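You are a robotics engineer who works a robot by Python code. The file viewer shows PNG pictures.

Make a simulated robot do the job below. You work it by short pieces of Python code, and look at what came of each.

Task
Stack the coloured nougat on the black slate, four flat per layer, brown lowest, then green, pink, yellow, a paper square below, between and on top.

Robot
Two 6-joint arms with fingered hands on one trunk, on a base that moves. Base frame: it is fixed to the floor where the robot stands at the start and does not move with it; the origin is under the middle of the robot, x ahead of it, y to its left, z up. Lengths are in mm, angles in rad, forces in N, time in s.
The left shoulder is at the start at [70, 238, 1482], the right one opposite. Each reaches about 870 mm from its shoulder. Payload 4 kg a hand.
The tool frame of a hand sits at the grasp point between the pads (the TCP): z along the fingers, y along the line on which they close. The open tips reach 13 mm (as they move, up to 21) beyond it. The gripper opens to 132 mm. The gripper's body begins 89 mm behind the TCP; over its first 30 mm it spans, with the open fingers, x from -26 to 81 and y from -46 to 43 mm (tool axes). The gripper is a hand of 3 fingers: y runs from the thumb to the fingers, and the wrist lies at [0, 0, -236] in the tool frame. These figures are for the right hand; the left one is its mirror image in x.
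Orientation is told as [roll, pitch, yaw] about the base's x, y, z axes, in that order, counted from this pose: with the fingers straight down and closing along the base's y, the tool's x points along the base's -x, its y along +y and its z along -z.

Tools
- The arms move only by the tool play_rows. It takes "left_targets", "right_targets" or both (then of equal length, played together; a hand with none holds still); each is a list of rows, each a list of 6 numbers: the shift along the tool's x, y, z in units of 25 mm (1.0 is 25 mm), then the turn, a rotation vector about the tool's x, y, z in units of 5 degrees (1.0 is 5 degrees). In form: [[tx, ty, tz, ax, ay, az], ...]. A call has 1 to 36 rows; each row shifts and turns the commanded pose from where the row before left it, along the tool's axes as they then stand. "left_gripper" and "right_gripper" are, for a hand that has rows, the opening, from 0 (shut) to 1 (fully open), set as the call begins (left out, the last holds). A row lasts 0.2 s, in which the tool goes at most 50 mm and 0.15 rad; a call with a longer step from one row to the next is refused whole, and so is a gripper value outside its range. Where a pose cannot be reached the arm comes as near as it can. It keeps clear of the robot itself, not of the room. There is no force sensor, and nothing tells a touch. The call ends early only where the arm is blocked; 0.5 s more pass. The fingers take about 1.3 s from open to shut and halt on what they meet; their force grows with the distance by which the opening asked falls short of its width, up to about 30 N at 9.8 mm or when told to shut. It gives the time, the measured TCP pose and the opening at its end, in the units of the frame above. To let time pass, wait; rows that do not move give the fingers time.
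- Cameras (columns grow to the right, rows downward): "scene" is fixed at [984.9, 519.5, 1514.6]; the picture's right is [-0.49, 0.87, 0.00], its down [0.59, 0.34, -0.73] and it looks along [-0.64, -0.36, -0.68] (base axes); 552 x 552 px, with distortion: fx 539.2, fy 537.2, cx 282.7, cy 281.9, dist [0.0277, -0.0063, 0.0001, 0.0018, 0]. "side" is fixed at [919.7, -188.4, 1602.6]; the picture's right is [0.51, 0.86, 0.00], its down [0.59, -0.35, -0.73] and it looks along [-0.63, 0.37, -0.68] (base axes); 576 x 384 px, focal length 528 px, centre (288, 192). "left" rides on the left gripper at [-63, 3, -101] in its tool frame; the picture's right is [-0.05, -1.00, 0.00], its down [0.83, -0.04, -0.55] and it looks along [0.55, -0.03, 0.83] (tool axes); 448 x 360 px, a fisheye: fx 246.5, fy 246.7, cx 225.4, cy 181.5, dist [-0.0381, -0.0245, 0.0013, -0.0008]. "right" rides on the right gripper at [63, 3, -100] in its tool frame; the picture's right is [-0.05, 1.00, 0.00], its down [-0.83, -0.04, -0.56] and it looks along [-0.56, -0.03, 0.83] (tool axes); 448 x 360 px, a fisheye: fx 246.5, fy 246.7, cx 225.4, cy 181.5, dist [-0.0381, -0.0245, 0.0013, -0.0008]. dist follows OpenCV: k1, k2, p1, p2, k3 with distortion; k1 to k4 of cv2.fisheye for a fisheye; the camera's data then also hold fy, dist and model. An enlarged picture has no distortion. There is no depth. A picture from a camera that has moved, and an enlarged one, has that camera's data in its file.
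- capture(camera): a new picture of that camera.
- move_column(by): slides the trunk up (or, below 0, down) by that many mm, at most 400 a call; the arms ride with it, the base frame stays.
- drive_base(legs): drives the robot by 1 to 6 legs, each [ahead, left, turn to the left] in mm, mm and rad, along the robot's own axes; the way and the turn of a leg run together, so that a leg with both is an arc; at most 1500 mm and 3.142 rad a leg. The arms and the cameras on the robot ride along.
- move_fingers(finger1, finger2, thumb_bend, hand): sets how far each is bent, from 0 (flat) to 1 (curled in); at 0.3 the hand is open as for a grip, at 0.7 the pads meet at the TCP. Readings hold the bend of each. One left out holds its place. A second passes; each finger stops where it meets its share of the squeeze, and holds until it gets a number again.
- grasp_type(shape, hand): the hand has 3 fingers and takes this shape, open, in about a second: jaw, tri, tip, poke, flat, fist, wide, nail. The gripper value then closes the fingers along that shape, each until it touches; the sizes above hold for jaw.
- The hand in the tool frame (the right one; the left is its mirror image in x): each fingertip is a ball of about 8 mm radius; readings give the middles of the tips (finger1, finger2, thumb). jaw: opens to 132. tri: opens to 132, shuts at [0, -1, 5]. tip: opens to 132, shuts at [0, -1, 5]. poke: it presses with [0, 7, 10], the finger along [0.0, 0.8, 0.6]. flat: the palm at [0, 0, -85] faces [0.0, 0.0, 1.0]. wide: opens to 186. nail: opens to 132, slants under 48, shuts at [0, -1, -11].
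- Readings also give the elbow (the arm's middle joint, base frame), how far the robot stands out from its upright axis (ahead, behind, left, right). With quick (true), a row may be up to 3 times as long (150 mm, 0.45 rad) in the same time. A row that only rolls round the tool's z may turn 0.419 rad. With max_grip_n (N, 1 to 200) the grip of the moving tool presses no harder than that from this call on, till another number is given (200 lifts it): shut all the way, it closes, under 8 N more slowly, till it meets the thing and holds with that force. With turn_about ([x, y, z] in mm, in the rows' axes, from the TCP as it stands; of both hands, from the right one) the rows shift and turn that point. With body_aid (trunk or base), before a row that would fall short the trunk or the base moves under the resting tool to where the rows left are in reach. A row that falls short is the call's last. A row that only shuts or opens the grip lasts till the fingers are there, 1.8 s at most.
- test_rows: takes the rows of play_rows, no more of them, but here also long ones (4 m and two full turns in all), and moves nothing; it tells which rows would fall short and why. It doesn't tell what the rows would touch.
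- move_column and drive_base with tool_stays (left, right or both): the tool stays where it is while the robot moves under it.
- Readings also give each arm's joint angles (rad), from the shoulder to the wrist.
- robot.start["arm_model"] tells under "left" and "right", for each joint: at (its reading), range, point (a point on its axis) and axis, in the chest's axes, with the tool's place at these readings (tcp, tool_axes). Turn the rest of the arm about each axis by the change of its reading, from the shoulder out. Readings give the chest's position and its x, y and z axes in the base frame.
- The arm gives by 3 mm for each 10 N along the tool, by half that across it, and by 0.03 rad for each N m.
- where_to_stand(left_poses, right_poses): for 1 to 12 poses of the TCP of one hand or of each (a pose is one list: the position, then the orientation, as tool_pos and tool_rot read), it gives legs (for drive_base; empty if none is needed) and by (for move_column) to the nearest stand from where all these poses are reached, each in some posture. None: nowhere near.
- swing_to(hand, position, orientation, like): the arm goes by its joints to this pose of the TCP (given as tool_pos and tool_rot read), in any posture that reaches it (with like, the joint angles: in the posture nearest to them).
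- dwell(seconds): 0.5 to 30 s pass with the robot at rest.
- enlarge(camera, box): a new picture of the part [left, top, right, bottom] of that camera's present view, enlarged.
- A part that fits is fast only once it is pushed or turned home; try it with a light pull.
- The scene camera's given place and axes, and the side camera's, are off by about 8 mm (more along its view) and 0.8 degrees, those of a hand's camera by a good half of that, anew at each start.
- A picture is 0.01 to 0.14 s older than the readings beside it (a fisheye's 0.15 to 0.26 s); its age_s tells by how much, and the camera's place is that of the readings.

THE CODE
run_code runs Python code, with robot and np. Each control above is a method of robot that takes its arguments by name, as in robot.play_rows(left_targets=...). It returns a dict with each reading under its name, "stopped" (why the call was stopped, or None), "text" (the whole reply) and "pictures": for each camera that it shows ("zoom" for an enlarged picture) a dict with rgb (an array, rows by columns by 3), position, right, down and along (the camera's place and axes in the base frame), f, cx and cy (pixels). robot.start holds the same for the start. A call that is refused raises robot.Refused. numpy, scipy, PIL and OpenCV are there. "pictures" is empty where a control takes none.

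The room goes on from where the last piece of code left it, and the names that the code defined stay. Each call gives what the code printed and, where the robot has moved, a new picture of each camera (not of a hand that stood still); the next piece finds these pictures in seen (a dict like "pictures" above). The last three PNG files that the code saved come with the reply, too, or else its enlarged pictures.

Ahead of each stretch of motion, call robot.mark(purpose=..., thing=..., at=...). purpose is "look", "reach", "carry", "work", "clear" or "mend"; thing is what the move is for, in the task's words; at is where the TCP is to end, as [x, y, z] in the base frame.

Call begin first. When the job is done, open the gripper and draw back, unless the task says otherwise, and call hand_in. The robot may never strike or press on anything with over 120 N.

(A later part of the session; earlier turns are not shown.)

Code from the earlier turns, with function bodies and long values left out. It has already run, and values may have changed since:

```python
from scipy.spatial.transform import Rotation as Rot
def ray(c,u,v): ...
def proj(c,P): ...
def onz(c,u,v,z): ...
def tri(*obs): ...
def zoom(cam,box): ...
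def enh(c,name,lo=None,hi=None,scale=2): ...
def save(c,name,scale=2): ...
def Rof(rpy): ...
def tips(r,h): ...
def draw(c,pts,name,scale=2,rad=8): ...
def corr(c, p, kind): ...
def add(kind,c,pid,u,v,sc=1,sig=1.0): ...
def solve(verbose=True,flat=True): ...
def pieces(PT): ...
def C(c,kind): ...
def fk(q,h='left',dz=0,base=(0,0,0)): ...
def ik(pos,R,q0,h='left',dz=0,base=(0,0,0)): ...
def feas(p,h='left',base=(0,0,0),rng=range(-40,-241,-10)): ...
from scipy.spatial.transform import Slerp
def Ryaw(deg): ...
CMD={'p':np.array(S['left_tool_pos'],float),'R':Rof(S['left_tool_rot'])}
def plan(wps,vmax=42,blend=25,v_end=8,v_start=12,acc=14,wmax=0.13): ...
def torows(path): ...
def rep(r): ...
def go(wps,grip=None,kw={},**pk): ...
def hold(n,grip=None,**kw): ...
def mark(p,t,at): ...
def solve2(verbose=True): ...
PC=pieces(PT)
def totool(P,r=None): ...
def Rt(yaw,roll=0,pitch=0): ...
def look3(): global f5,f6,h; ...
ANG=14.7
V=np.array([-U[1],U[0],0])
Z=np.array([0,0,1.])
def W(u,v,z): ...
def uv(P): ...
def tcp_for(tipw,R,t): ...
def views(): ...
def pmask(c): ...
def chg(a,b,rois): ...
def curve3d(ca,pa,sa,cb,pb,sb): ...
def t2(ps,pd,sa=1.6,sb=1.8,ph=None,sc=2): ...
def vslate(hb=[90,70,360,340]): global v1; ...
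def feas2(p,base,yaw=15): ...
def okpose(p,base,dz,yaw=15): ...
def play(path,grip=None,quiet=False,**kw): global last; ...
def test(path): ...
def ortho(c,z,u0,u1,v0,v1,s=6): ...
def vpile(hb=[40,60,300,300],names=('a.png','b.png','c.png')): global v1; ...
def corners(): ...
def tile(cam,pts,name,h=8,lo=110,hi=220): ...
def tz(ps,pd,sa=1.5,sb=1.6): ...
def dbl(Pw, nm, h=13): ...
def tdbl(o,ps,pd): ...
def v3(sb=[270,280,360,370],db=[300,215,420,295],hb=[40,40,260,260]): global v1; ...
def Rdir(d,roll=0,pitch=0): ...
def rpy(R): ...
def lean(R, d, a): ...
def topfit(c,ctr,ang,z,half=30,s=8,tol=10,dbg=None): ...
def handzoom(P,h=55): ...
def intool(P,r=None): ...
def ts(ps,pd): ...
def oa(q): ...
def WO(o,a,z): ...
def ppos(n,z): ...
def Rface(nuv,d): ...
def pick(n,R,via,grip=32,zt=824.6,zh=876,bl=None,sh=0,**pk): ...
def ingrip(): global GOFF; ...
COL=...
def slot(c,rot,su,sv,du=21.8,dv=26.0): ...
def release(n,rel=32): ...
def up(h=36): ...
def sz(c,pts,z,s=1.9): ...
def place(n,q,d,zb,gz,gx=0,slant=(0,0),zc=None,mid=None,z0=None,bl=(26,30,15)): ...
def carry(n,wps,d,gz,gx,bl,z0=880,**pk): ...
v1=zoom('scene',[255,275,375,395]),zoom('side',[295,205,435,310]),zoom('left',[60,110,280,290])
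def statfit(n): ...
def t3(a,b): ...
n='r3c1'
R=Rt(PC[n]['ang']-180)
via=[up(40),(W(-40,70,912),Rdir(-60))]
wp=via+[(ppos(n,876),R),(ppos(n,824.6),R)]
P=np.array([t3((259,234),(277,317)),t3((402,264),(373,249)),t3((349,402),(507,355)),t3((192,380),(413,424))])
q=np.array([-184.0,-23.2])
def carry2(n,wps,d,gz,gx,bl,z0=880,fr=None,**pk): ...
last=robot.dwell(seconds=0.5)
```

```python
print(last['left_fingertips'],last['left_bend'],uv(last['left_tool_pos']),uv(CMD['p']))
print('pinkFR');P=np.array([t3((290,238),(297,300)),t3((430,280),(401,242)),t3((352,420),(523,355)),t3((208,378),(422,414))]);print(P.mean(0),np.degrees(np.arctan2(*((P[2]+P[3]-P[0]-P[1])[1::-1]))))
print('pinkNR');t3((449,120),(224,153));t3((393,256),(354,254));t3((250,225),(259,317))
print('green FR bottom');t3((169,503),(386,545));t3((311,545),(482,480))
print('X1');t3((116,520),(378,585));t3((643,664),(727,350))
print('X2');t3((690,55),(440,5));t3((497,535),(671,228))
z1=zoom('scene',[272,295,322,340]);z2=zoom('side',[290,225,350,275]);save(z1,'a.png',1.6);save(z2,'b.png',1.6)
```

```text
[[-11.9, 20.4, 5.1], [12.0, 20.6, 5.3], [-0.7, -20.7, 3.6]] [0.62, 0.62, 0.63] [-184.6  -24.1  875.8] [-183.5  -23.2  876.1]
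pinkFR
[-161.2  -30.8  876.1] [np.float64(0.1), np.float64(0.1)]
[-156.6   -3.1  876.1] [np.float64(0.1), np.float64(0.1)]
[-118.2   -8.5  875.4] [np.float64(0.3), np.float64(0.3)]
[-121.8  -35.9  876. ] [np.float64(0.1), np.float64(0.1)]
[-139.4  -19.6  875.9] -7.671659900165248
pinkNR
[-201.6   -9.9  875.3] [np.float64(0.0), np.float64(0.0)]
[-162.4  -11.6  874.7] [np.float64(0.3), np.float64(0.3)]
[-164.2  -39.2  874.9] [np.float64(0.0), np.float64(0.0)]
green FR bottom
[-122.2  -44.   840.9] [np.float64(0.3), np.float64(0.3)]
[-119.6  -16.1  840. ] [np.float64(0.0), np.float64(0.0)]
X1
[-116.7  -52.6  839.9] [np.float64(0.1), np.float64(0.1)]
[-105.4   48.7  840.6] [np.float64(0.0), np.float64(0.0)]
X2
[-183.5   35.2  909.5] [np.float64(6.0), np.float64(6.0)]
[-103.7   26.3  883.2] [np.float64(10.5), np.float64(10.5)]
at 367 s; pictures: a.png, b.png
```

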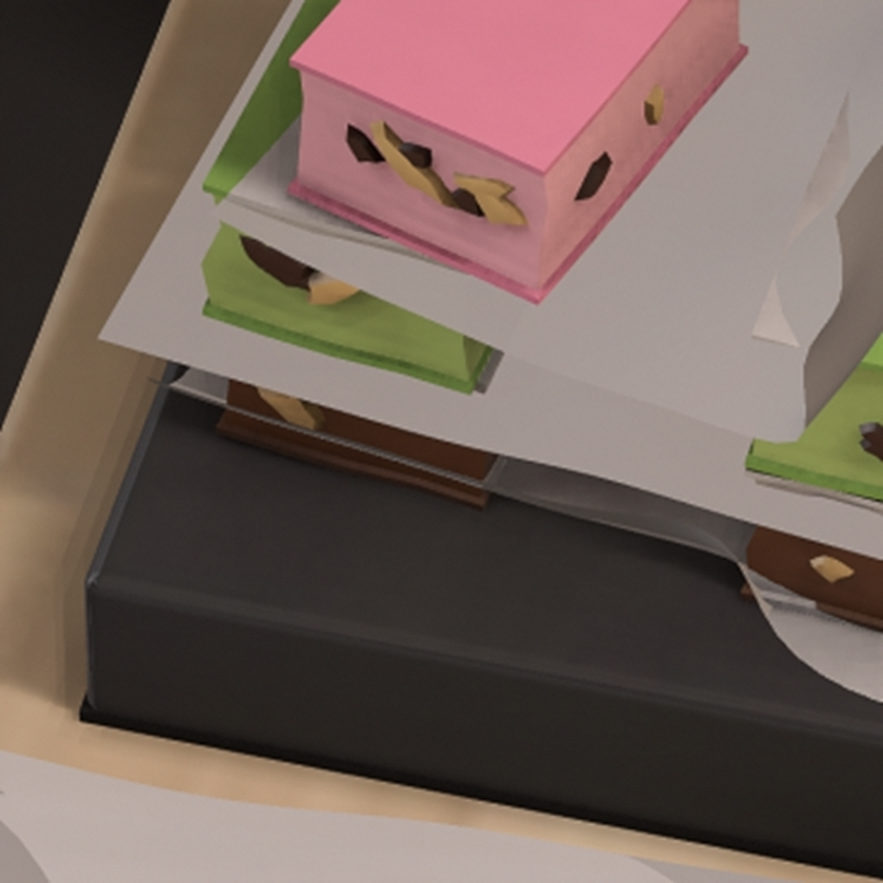

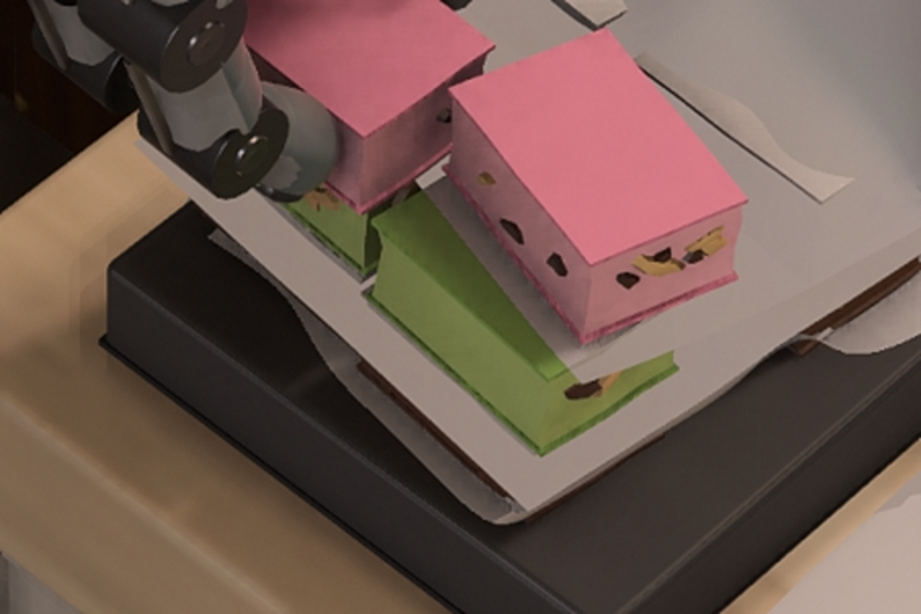

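```python
cs,cd=C(z1,'scene'),C(z2,'side')
def tz(a,b,s=1.6):
    P,e=tri((cs,a[0]/s,a[1]/s),(cd,b[0]/s,b[1]/s));print(uv(P),np.round(e,1));return uv(P)
print('brown FR foot');tz((218,432),(520,523));tz((487,507),(665,436))
print('T fr');tz((150,380),(490,520))
print('brown FL foot');tz((742,593),(803,357))
print('slate');tz((88,582),(555,545))
for p in [(170,386),(230,405),(487,490),(740,562)]:
    print(p,[uv(onz(cs,p[0]/1.6,p[1]/1.6,z)).round(1).tolist() for z in (822,826,830)])
z3=zoom('side',[315,250,345,275]);save(z3,'b.png',1.6);z4=zoom('scene',[278,312,308,332]);save(z4,'a.png',1.6)
z5=zoom('left',[170,85,350,175]);save(z5,'c.png',2)
```

```text
brown FR foot
[-125.5  -43.1  820.4] [0.3 0.3]
[-121.   -15.1  821.4] [0.2 0.2]
T fr
[-125.8  -49.8  826.2] [0.7 0.7]
brown FL foot
[-115.7   11.4  822. ] [0.2 0.2]
slate
[-110.8  -48.4  822. ] [7.4 7.4]
(170, 386) [[-128.5, -48.9, 822.0], [-124.9, -47.9, 826.0], [-121.2, -46.8, 830.0]]
(230, 405) [[-127.5, -42.6, 822.0], [-123.9, -41.5, 826.0], [-120.2, -40.5, 830.0]]
(487, 490) [[-122.9, -15.5, 822.0], [-119.2, -14.6, 826.0], [-115.6, -13.7, 830.0]]
(740, 562) [[-119.8, 10.4, 822.0], [-116.2, 11.1, 826.0], [-112.6, 11.9, 830.0]]
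at 367 s; pictures: b.png, a.png, c.png
```

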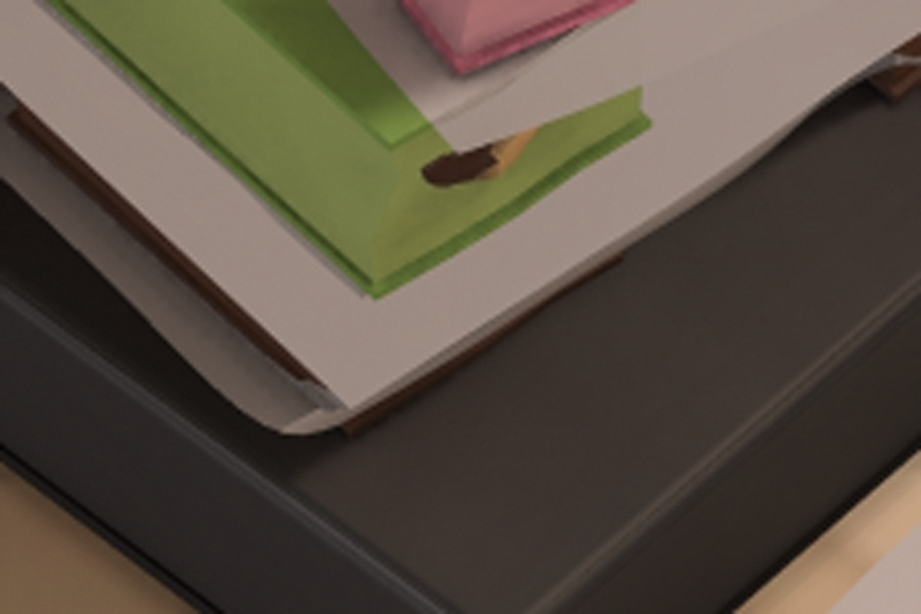

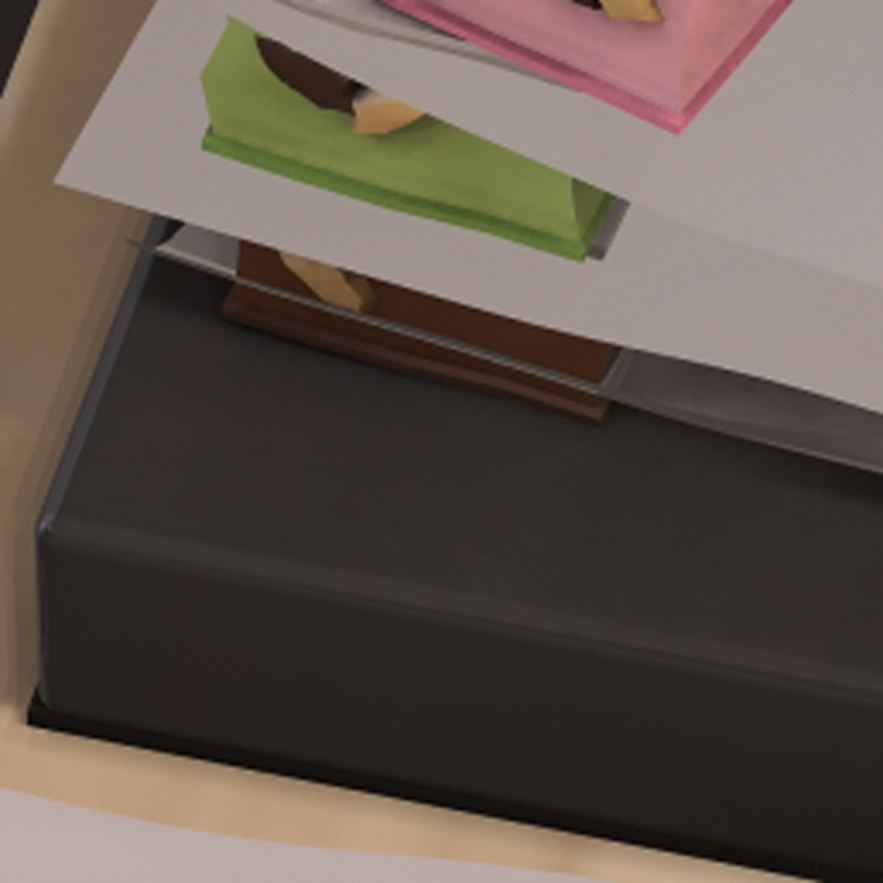

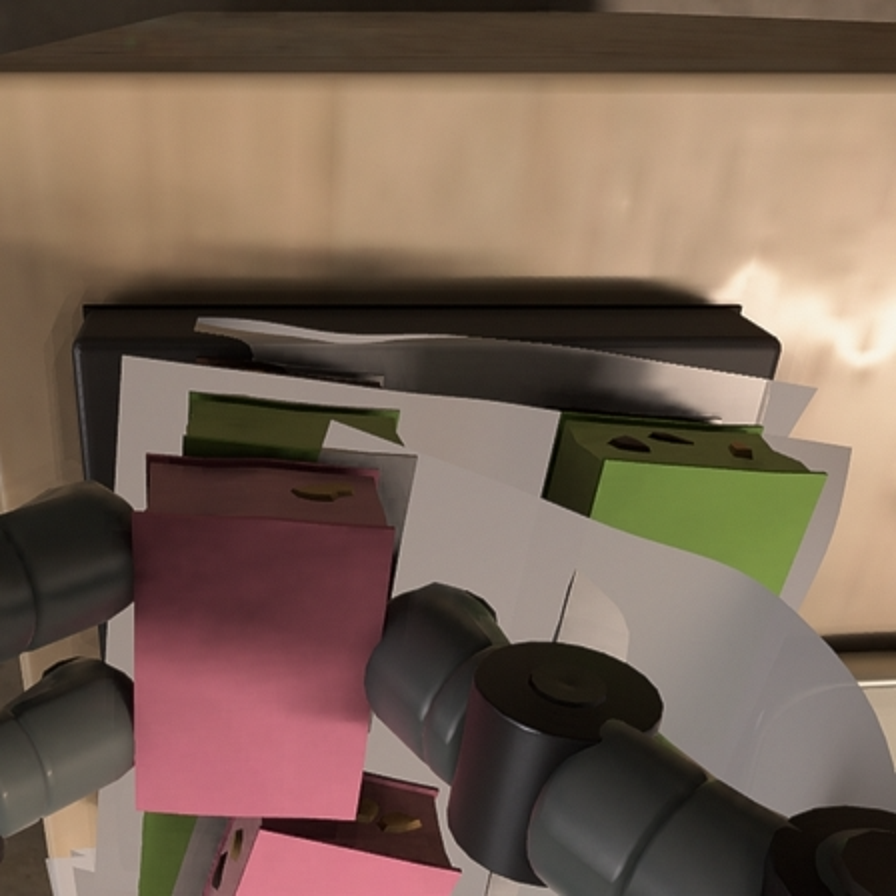

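```python
v3([265,255,355,345],[290,200,380,270],[150,70,370,290])
```

```text
at 367 s; pictures: a.png, b.png, c.png
```

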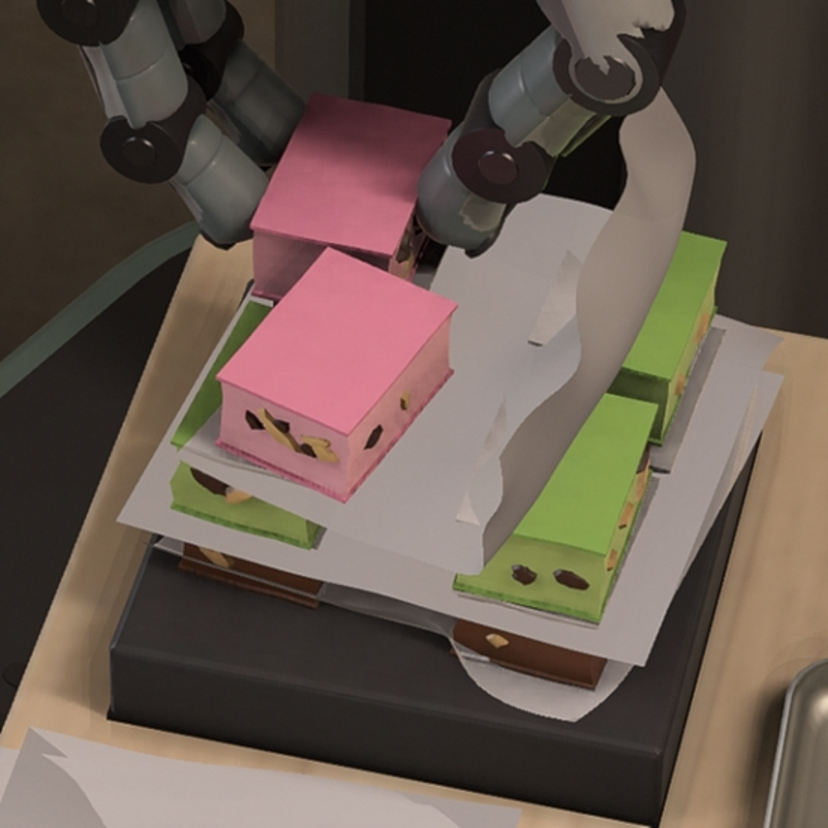

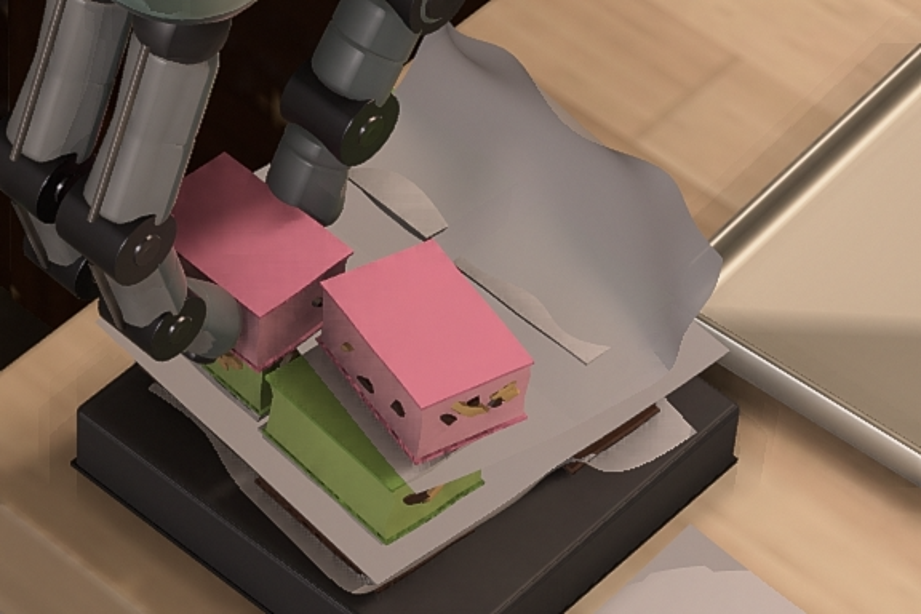

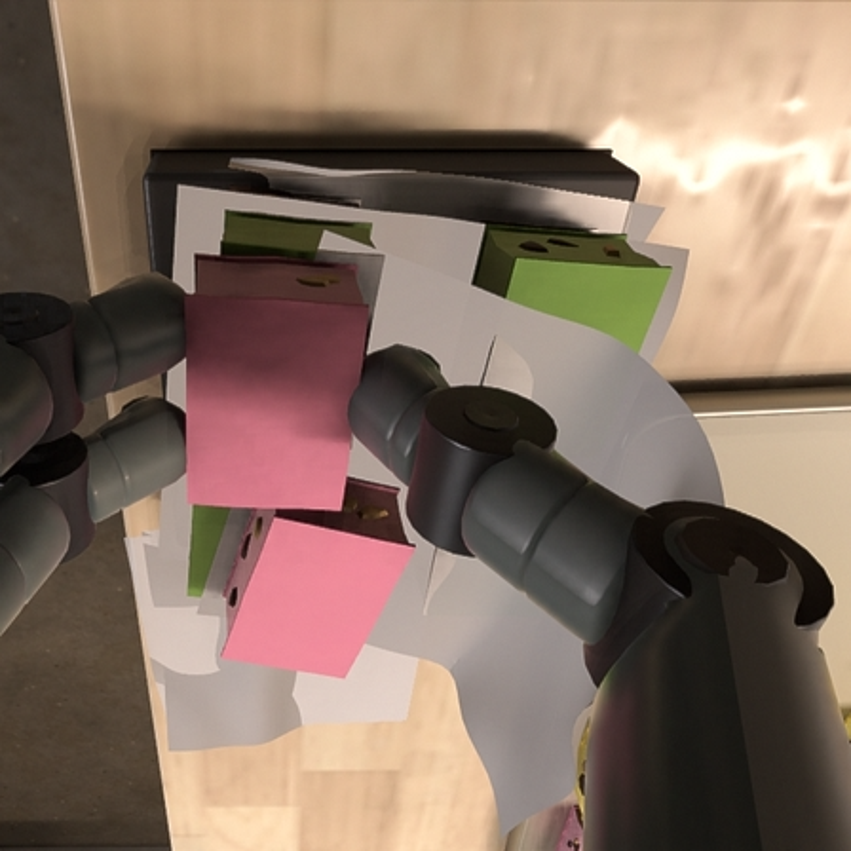

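```python
R=Rdir(-92.5);p0=CMD['p'].copy()
tg=W(-92,118,805.7+17.8+0.8)
wp=[(p0+Z*62,R),(W(-125,80,938),Rdir(-91)),(W(-92,118,872),Rdir(-90)),(tg,Rdir(-90))]
path=plan(wp,blend=[22,30,22],v_start=7,v_end=4,wmax=0.145);t=test(path);print(t[:300])
assert 'every row' in t
mark('mend','pink nougat',tg)
play(path)
print(uv(last['left_tool_pos']))
v3([265,245,365,345],[280,185,400,275],[150,70,370,290])
```

```text
every row is in reach
left fingertips at the last pose, as now bent (base frame): [[411.0, 328.0, 819.0], [434.0, 334.0, 819.0], [412.0, 372.0, 820.0]]
t 369.8 stop None pos [418.2, 351.9, 824.1] err [ 0.6  1.1 -0.2] roterr [0.001, -0.002, -0.005] w 24.0 tips [[-11.9, 20.4, 5.1], [12.0, 20.6, 5.3], [0.7, -21.1, 4.4]] bend [0.62, 0.62, 0.63] chest 1402.0
[-91.1 118.9 824.1]
at 370 s; pictures: scene, left, side, a.png, b.png, c.png
```

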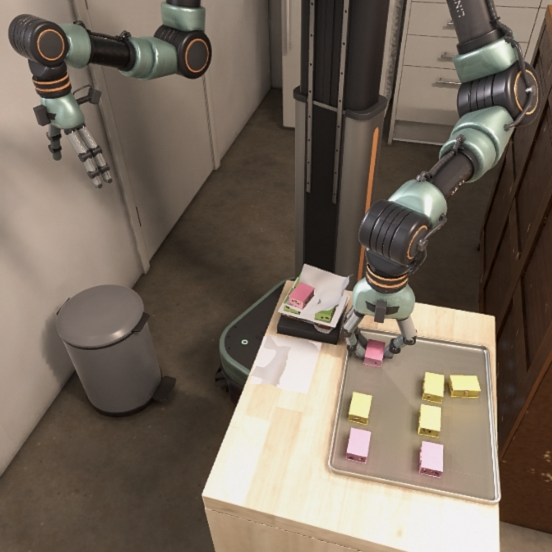

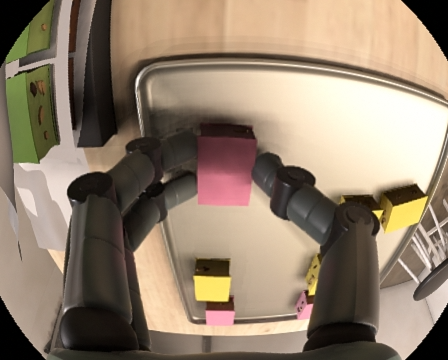

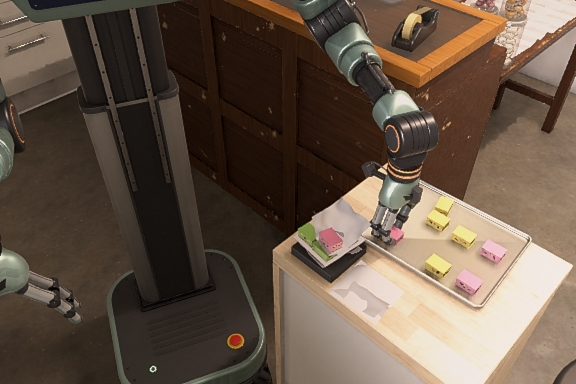

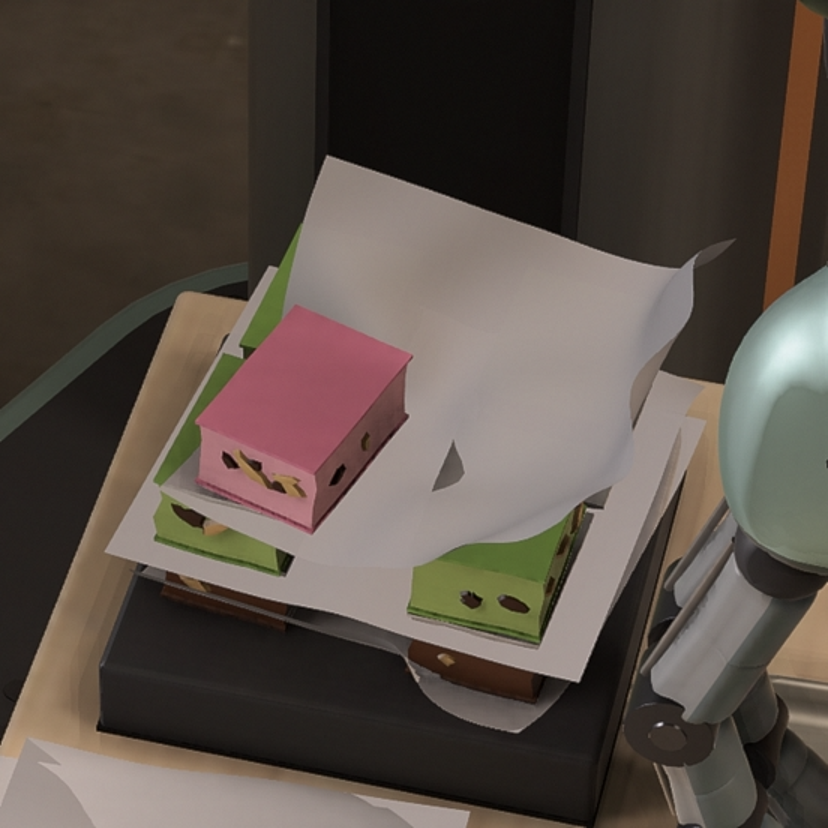

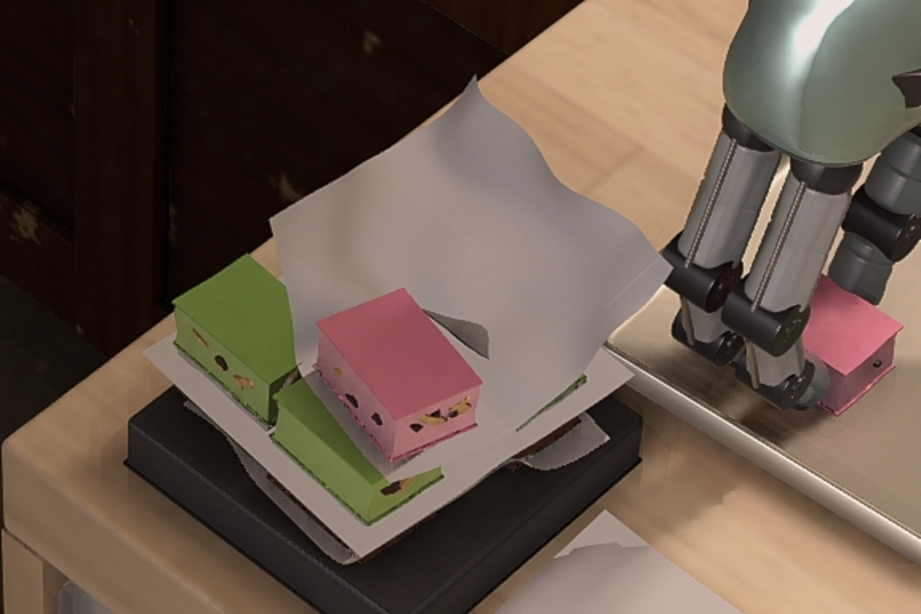

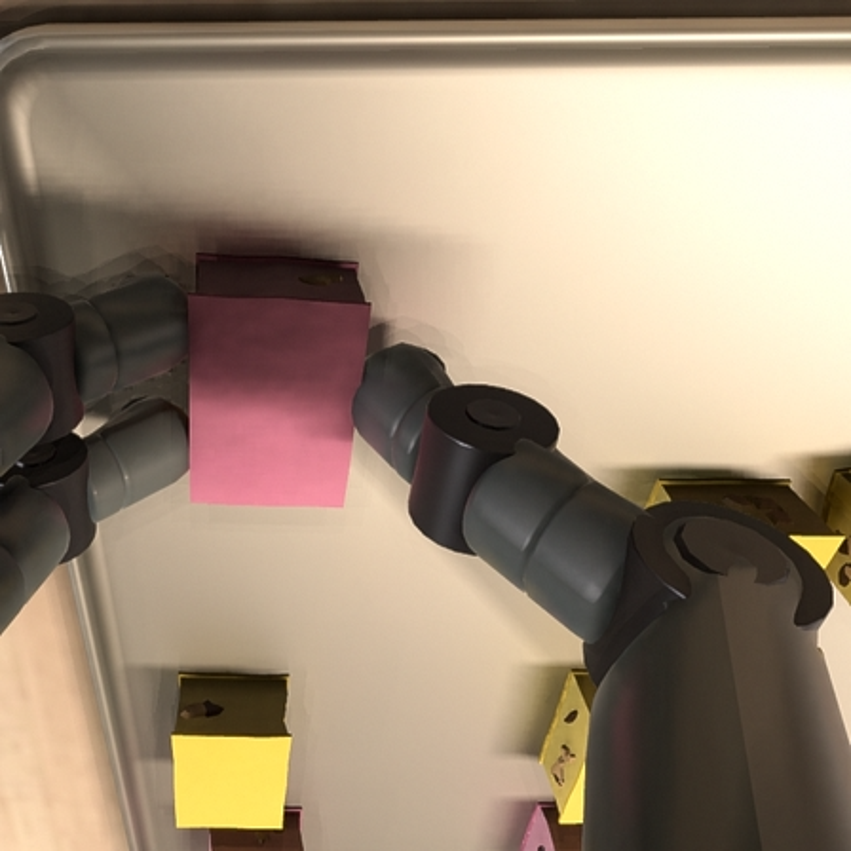

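```python
print('pinkFR');P=np.array([t3((296,305),(316,322)),t3((413,356),(403,288)),t3((314,475),(483,382)),t3((195,421),(394,423))]);print(P.mean(0),np.degrees(np.arctan2(*((P[2]+P[3]-P[0]-P[1])[1::-1]))))
PF=P.copy()
print('sheet');nr=t3((328,155),(270,218));nl=t3((737,239),(476,73));fl=t3((618,485),(673,266));fr=t3((160,487),(388,481))
cs,cd=C(v1[0],'scene'),C(v1[1],'side')
print('green NR',[uv(onz(cd,x/1.6,y/1.6,857.3)).round(1).tolist() for x,y in[(173,302),(248,254),(272,392)]])
print('green FR',[uv(onz(cd,x/1.6,y/1.6,857.3)).round(1).tolist() for x,y in[(276,398),(370,489)]])
```

```text
pinkFR
[-161.6  -23.5  875.3] [np.float64(0.0), np.float64(0.0)]
[-153.6    3.1  874.6] [np.float64(0.0), np.float64(0.0)]
[-115.4   -8.1  874.9] [np.float64(0.3), np.float64(0.3)]
[-123.5  -35.   874.8] [np.float64(0.4), np.float64(0.4)]
[-138.5  -15.9  874.9] -16.552471138284826
sheet
[-181.3  -21.7  900.1] [np.float64(0.1), np.float64(0.1)]
[-180.7   63.3  896.6] [np.float64(0.1), np.float64(0.1)]
[-102.6   51.5  892.7] [np.float64(5.5), np.float64(5.5)]
[-119.   -41.   859.4] [np.float64(0.0), np.float64(0.0)]
green NR [[-205.6, -33.3, 857.3], [-203.3, -5.1, 857.3], [-163.4, -38.3, 857.3]]
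green FR [[-161.1, -39.1, 857.3], [-121.7, -45.0, 857.3]]
at 370 s; pictures: none, as the robot has not moved
```

```python
PC['r3c1']['c']=W(-91.1+0.5,118.9,823);PC['r3c1']['ang']=ANG
mark('mend','pink nougat',W(-138.5,-15.9,877));hold(1,grip=32,quiet=True)
R=Rdir(-106.5);tg=W(-138.0,-16.0,877.2)
wp=[(W(-91,116,905),Rdir(-91)),(W(-118,55,924),Rdir(-98)),(W(-138,-16,920),R),(tg,R)]
path=plan(wp,blend=[30,25,18],v_start=8,v_end=4,wmax=0.145);t=test(path);print(t[:300])
assert 'every row' in t
play(path,quiet=True);print(uv(last['left_tool_pos']))
hold(2,grip=23,max_grip_n=8,quiet=True);print(last['left_gripper_width'],last['left_fingertips'],uv(last['left_tool_pos']))
GZ=uv(last['left_tool_pos'])[2]-857.6
go([(W(-138,-16,922),Rdir(-100))],v_start=6,v_end=6,vmax=25)
v3([265,245,365,345],[280,185,400,275],[100,70,370,290])
```

```text
every row is in reach
left fingertips at the last pose, as now bent (base frame): [[394.0, 187.0, 870.0], [418.0, 186.0, 870.0], [407.0, 235.0, 871.0]]
[-139.3  -15.2  874.3]
27.7 [[-11.4, 21.5, 4.9], [12.4, 21.6, 5.6], [0.1, -19.9, 3.0]] [-139.3  -14.9  874.5]
t 375.4 stop None pos [405.2, 209.4, 921.7] err [-1.9 -0.1 -0.3] roterr [-0.0, 0.001, -0.003] w 27.3 tips [[-11.4, 21.5, 4.9], [12.4, 21.6, 5.6], [0.1, -19.9, 3.0]] bend [0.62, 0.62, 0.62] chest 1402.1
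at 375 s; pictures: scene, left, side, a.png, b.png, c.png
```

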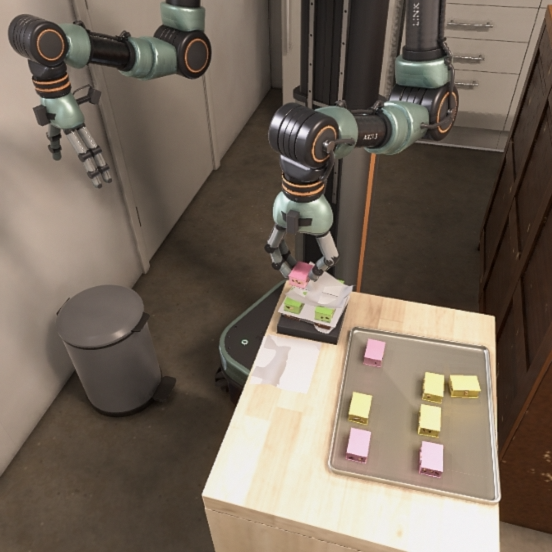

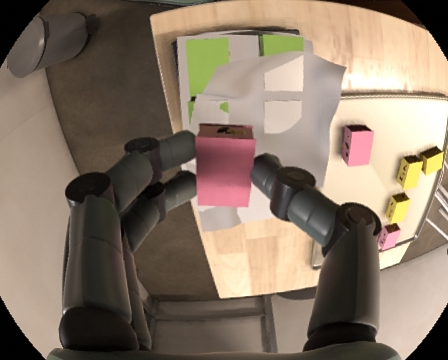

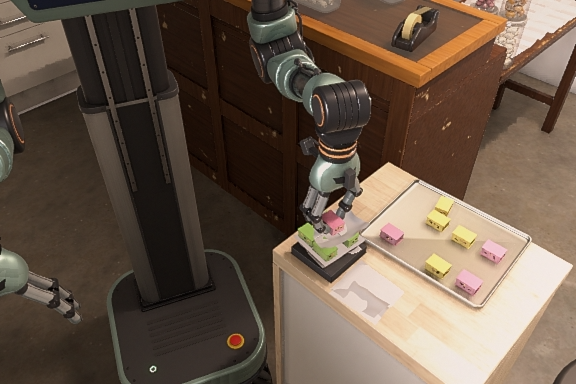

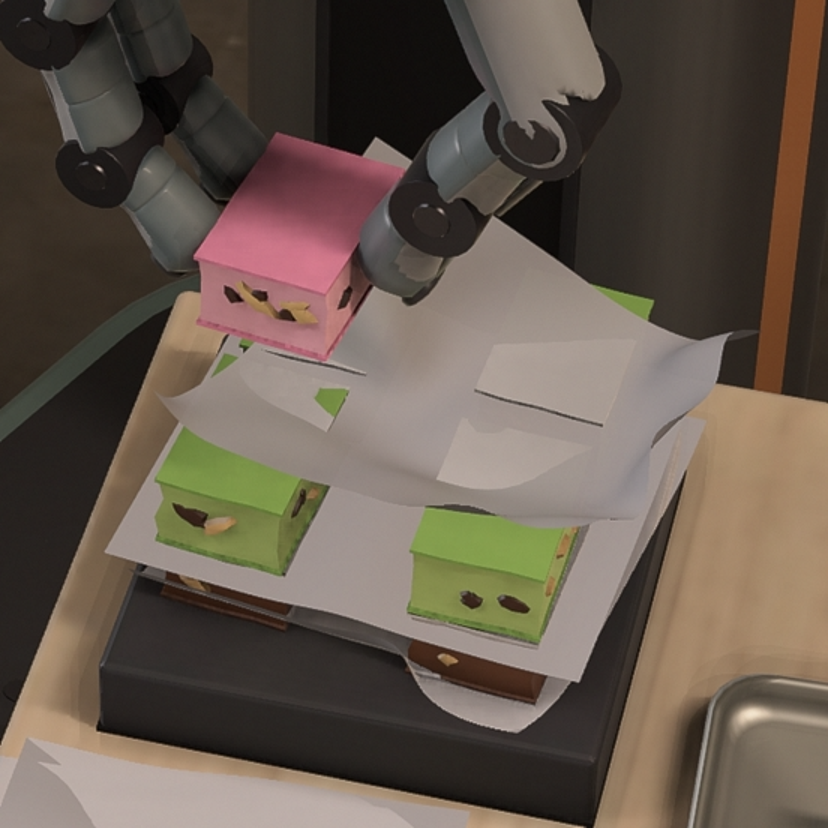

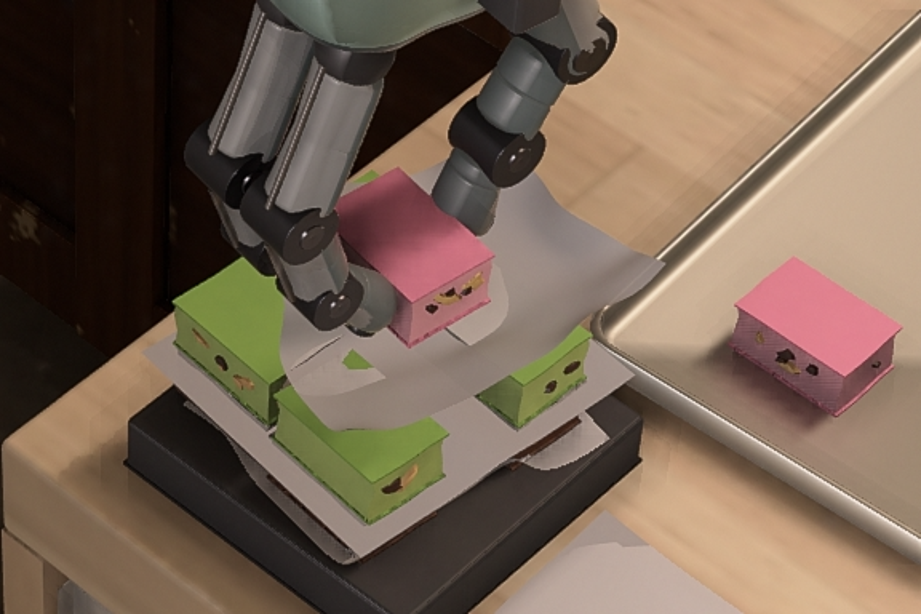

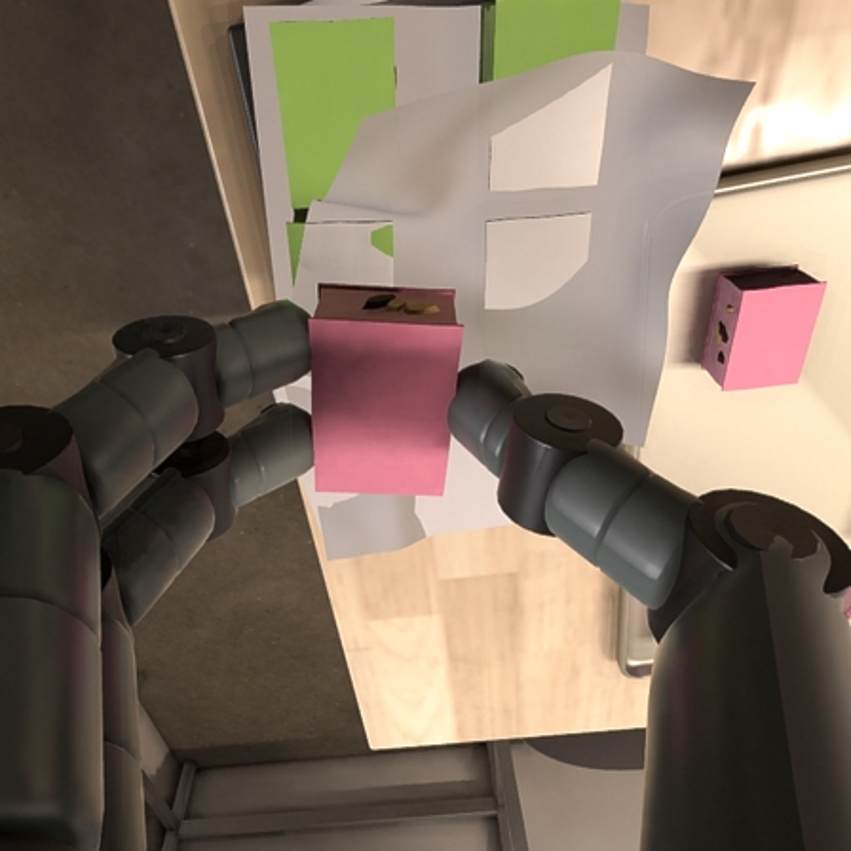

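```python
nr=t2((376,137),None,1.5,1.6,(365,117),1.9);nl=t2((758,331),None,1.5,1.6,(756,82),1.9);fl=t2(None,(665,263),1.5,1.6,(643,446),1.9)
cs,cd,ch=C(v1[0],'scene'),C(v1[1],'side'),C(v1[2],'left')
print('fr/far edge');curve3d(cs,[(157,393),(200,437),(310,478),(430,505),(540,528),(635,518)],1.5,cd,[(283,375),(330,428),(380,428),(450,410),(520,370),(580,322),(620,300),(665,263)],1.6)
print('left edge');curve3d(cd,[(540,175),(560,212),(600,232),(640,252),(665,263)],1.6,ch,[(756,82),(730,150),(715,200),(680,265),(668,320),(660,380),(643,446)],1.9)
print('near edge');curve3d(cs,[(495,215),(590,285),(650,320),(690,340),(725,335)],1.5,ch,[(365,117),(430,95),(490,83),(560,62),(620,52),(690,70),(756,82)],1.9)
print('piece');P=np.array([t3((277,132),(330,208)),t3((320,292),(494,256)),t3((194,257),(413,303))]);print(intool(W(*((P[0]+P[1])/2))),GZ)
```

```text
[-187.3  -13.7  901.6] [np.float64(0.6), np.float64(0.6)]
[-179.9   69.2  872.9] [np.float64(0.3), np.float64(0.3)]
[-99.7  46.7 891.8] [np.float64(0.0), np.float64(0.0)]
fr/far edge
(157, 393) [351.4 428. ] [-130.   -44.4  874.8] 0.0
(200, 437) [426.8 416. ] [-115.4  -31.3  880. ] 0.4
(310, 478) [340.9 428. ] [-154.6  -18.4  833. ] 0.0
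(430, 505) [311.6 407.3] [-182.5    2.   802.5] 0.0
(540, 528) [630.2 291.6] [-104.4   39.3  882.7] 0.0
(635, 518) [665. 263.] [-106.8   55.9  883.8] 2.9
left edge
(540, 175) [714.8 200.4] [-155.7   64.3  873. ] 0.0
(560, 212) [726.9 160.2] [-157.8   79.4  845.4] 0.0
(600, 232) [667.4 324.4] [-127.1   55.1  877.6] 0.0
(640, 252) [658.4 386.4] [-111.8   52.7  882.7] 0.0
(665, 263) [643. 446.] [-99.7  46.7 891.8] 0.0
near edge
(495, 215) [498.9  80.3] [-188.3   12.2  884.9] 0.0
(590, 285) [583.5  58.1] [-188.8   32.8  869.6] 0.1
(650, 320) [637.8  56.6] [-187.1   46.2  864.3] 0.0
(690, 340) [675.7  66.3] [-184.    55.2  863.5] 0.0
(725, 335) [718.9  75.3] [-181.6   62.7  868.8] 0.0
piece
[-156.8  -26.5  925.5] [np.float64(0.2), np.float64(0.2)]
[-116.6   -7.7  923. ] [np.float64(0.0), np.float64(0.0)]
[-121.3  -33.9  921.9] [np.float64(0.1), np.float64(0.1)]
[ 3.3  0.9 -2.6] 16.899999999999977
at 375 s; pictures: none, as the robot has not moved
```

```python
print([uv(onz(ch,x/1.9,y/1.9,858.5)).round(1).tolist() for x,y in[(316,200),(305,225),(292,283)]])
print([uv(onz(cd,x/1.6,y/1.6,858.5)).round(1).tolist() for x,y in[(279,355),(284,378),(300,400)]])
print([uv(onz(cs,x/1.5,y/1.5,858.5)).round(1).tolist() for x,y in[(252,345),(212,378)]])
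def pushpose(c,d,z,back=0):
    R=Rdir(d);return (W(c[0],c[1],z)+R[:,0]*(19+back)-R[:,1]*3,R)
a0=pushpose((-142,59.7),-16,885,9)
wp=[(W(-132,50,925),Rdir(-45)),(a0[0]+Z*32+V*3,a0[1]),a0]
path=plan(wp,blend=[25,14],v_start=8,v_end=4,wmax=0.145);print(len(path),test(path)[:300],uv(a0[0]))
a1=pushpose((-161,41),-3,885)
print(test(path+[(a0[0]*(1-s)+a1[0]*s,Rdir(-16+13*s)) for s in (.25,.5,.75,1)])[:200])
```

```text
[[-164.9, -31.2, 858.5], [-159.0, -35.3, 858.5], [-143.9, -42.0, 858.5]]
[[-170.5, -27.8, 858.5], [-163.8, -33.1, 858.5], [-155.3, -35.8, 858.5]]
[[-165.0, -33.7, 858.5], [-153.3, -39.3, 858.5]]
15 every row is in reach
left fingertips at the last pose, as now bent (base frame): [[402.0, 298.0, 879.0], [403.0, 322.0, 879.0], [362.0, 311.0, 881.0]] [-137.2   87.4  885. ]
every row is in reach
left fingertips at the last pose, as now bent (base frame): [[386.0, 270.0, 879.0], [382.0, 294.0, 879.0], [344.0, 274.0, 881.0]]
at 375 s; pictures: scene, side
```

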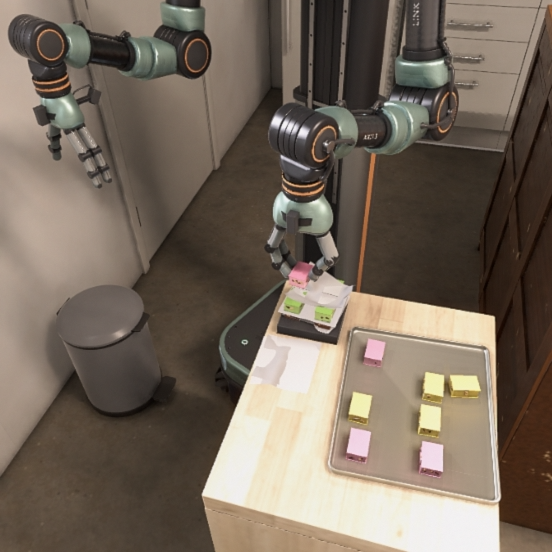

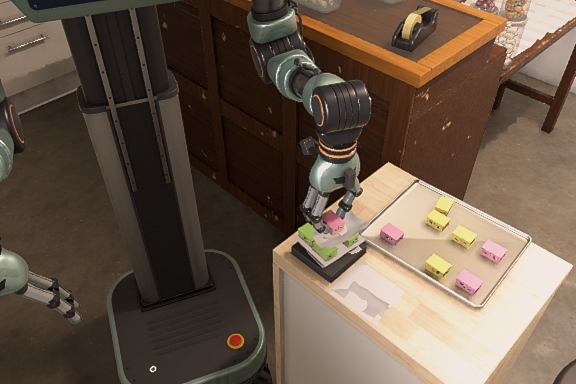

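```python
def pp(s): return pushpose(np.array([-142,59.7])*(1-s)+np.array([-161.8,45.3])*s,-16+13*s,886)
a0=pushpose((-142,59.7),-16,886,9)
wp=[(W(-132,50,927),Rdir(-45)),(a0[0]+Z*32+V*3,a0[1]),a0]
path=plan(wp,blend=[25,14],v_start=8,v_end=5,wmax=0.145)
path+=[pushpose((-142,59.7),-16,886,4)]+[pp(s) for s in (0,.15,.3,.45,.6,.72)]
assert 'every row' in test(path)
mark('mend','paper square',path[-1][0])
play(path)
last=robot.dwell(seconds=0.5)
v3([265,245,365,345],[280,185,400,275],[100,10,350,260])
```

```text
t 380.0 stop None pos [367.2, 286.9, 884.4] err [-0.   0.5 -1.6] roterr [-0.002, 0.002, -0.005] w 27.3 tips [[-11.4, 21.5, 4.9], [12.4, 21.6, 5.6], [0.1, -19.9, 3.0]] bend [0.62, 0.62, 0.62] chest 1401.7
at 381 s; pictures: scene, left, side, a.png, b.png, c.png
```

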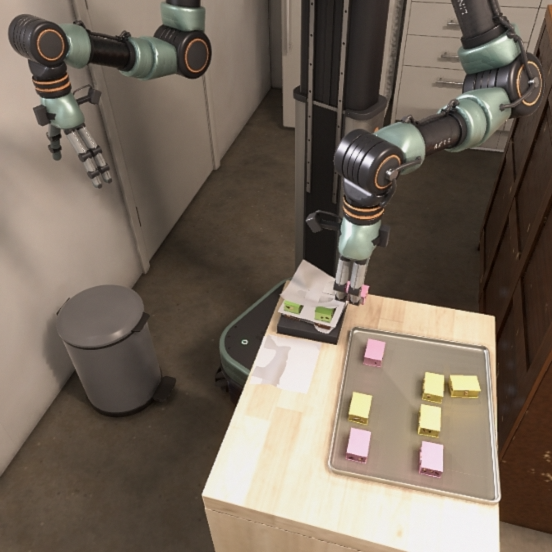

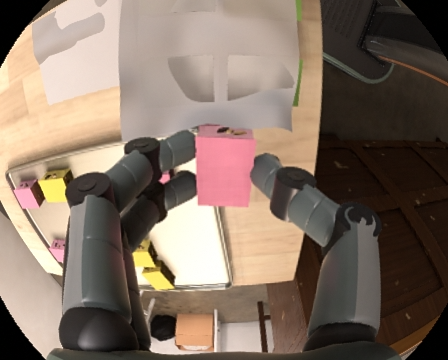

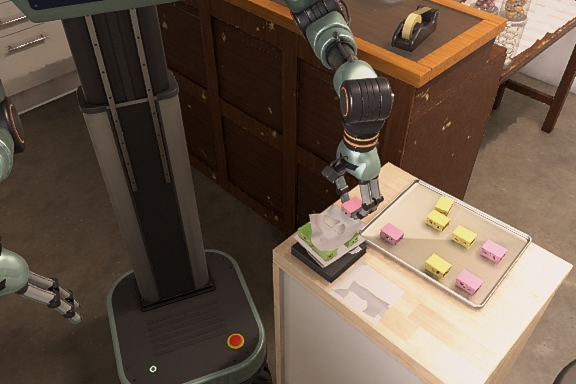

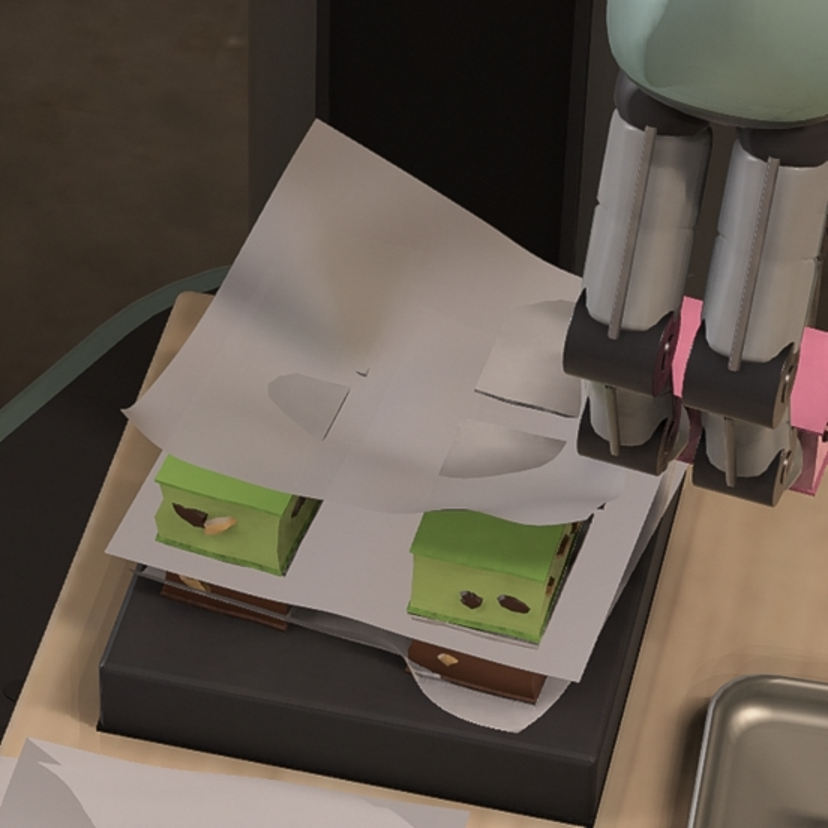

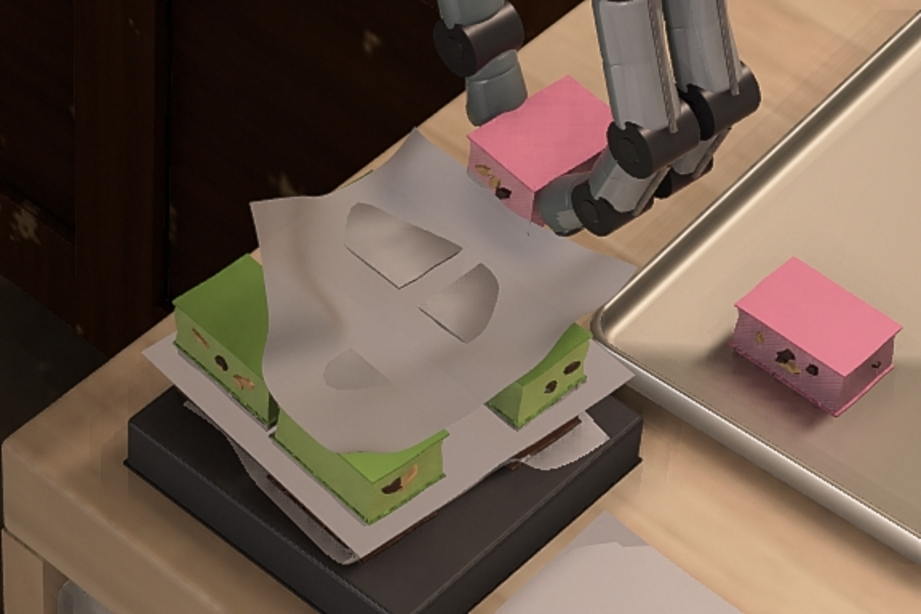

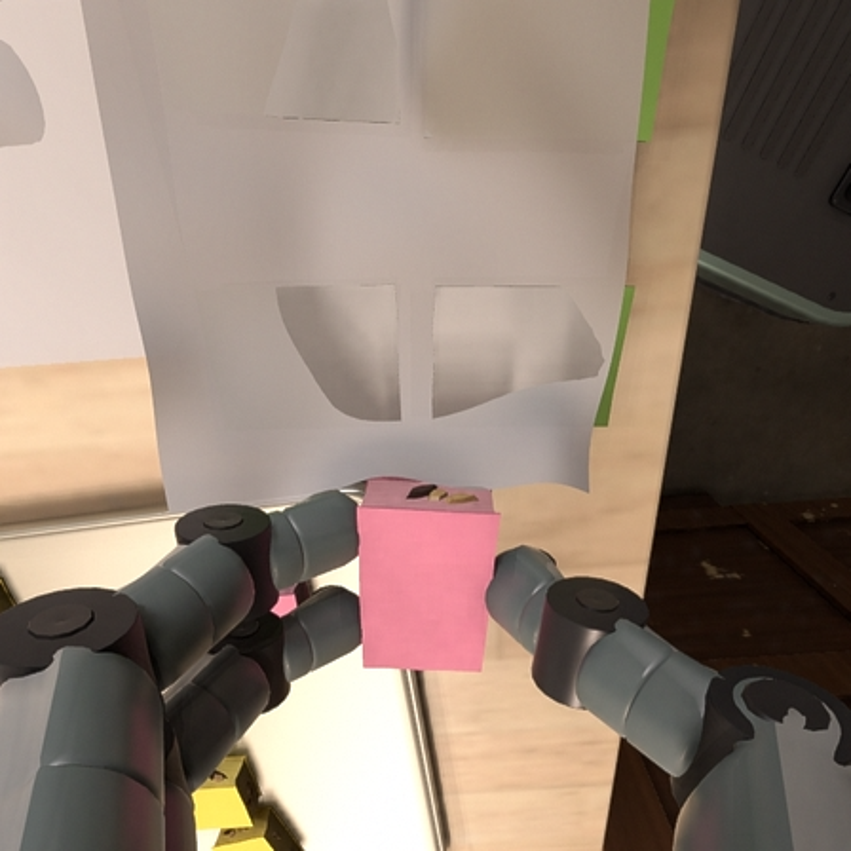

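```python
cs,cd,ch=C(v1[0],'scene'),C(v1[1],'side'),C(v1[2],'left')
nr=t3((318,118),(250,202));nl=t2(None,(415,127),1.5,1.6,(590,492),1.9);fl=t2(None,(638,265),1.5,1.6,(168,512),1.9)
print('fr/far edge');curve3d(cs,[(120,410),(170,455),(240,482),(540,524)],1.5,cd,[(268,400),(300,440),(350,453),(400,448),(450,425),(520,375),(580,322),(638,265)],1.6)
print('right edge');curve3d(cs,[(260,215),(220,285),(200,325),(160,378),(135,405)],1.5,cd,[(250,202),(262,260),(270,310),(263,370),(275,410),(300,440),(350,453)],1.6)
print('near edge');curve3d(cd,[(300,196),(350,183),(385,162)],1.6,ch,[(652,0),(640,140),(628,290),(600,380),(588,440),(590,492)],1.9)
```

```text
[-185.8  -25.   905.6] [np.float64(0.0), np.float64(0.0)]
[-190.    50.1  878.2] [np.float64(0.4), np.float64(0.4)]
[-107.7   45.6  885.4] [np.float64(0.5), np.float64(0.5)]
fr/far edge
(120, 410) [361.2 451.9] [-121.8  -49.8  876.4] 0.0
(170, 455) [397.5 448.3] [-118.6  -38.4  870.2] 0.5
(240, 482) [367.1 451.3] [-136.4  -28.9  846.9] 0.0
(540, 524) [606.8 295.7] [-110.9   38.2  877. ] 0.0
right edge
(260, 215) [266.4 287.3] [-171.2  -33.6  889.6] 0.0
(220, 285) [265.2 351.3] [-164.6  -40.4  874.5] 0.1
(200, 325) [267.9 386.5] [-160.3  -43.6  866.3] 0.1
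(160, 378) [293.9 432.7] [-146.2  -48.5  862.9] 0.0
(135, 405) [337.  449.6] [-130.4  -49.3  869.8] 0.0
near edge
(300, 196) [636.9 178.1] [-190.1    0.6  886.1] 0.0
(350, 183) [609.1 350.8] [-193.    25.7  871. ] 0.0
(385, 162) [592.3 418.7] [-190.4   37.5  872.9] 0.0
at 381 s; pictures: none, as the robot has not moved
```

```python
c0=np.array([-142,59.7])*.28+np.array([-161.8,45.3])*.72;d0=-16+13*.72
path=[pushpose(c0+np.array([-7.5,-2.0])*s,d0+4*s,886) for s in (.25,.5,.75,1)]
c1=c0+[-7.5,-2]
path+=[pushpose(c1,d0+4,886.5,3),pushpose(c1,d0+4,890,9)]
assert 'every row' in test(path)
mark('mend','paper square',path[-1][0])
play(path)
last=robot.dwell(seconds=0.5)
v3([265,245,365,345],[280,185,400,275],[100,0,350,250])
```

```text
t 382.1 stop None pos [358.7, 292.8, 888.2] err [ 1.4  1.8 -1.8] roterr [0.001, -0.001, -0.008] w 27.3 tips [[-11.4, 21.5, 4.9], [12.4, 21.6, 5.6], [0.1, -19.9, 3.0]] bend [0.62, 0.62, 0.62] chest 1401.7
at 383 s; pictures: scene, left, side, a.png, b.png, c.png
```

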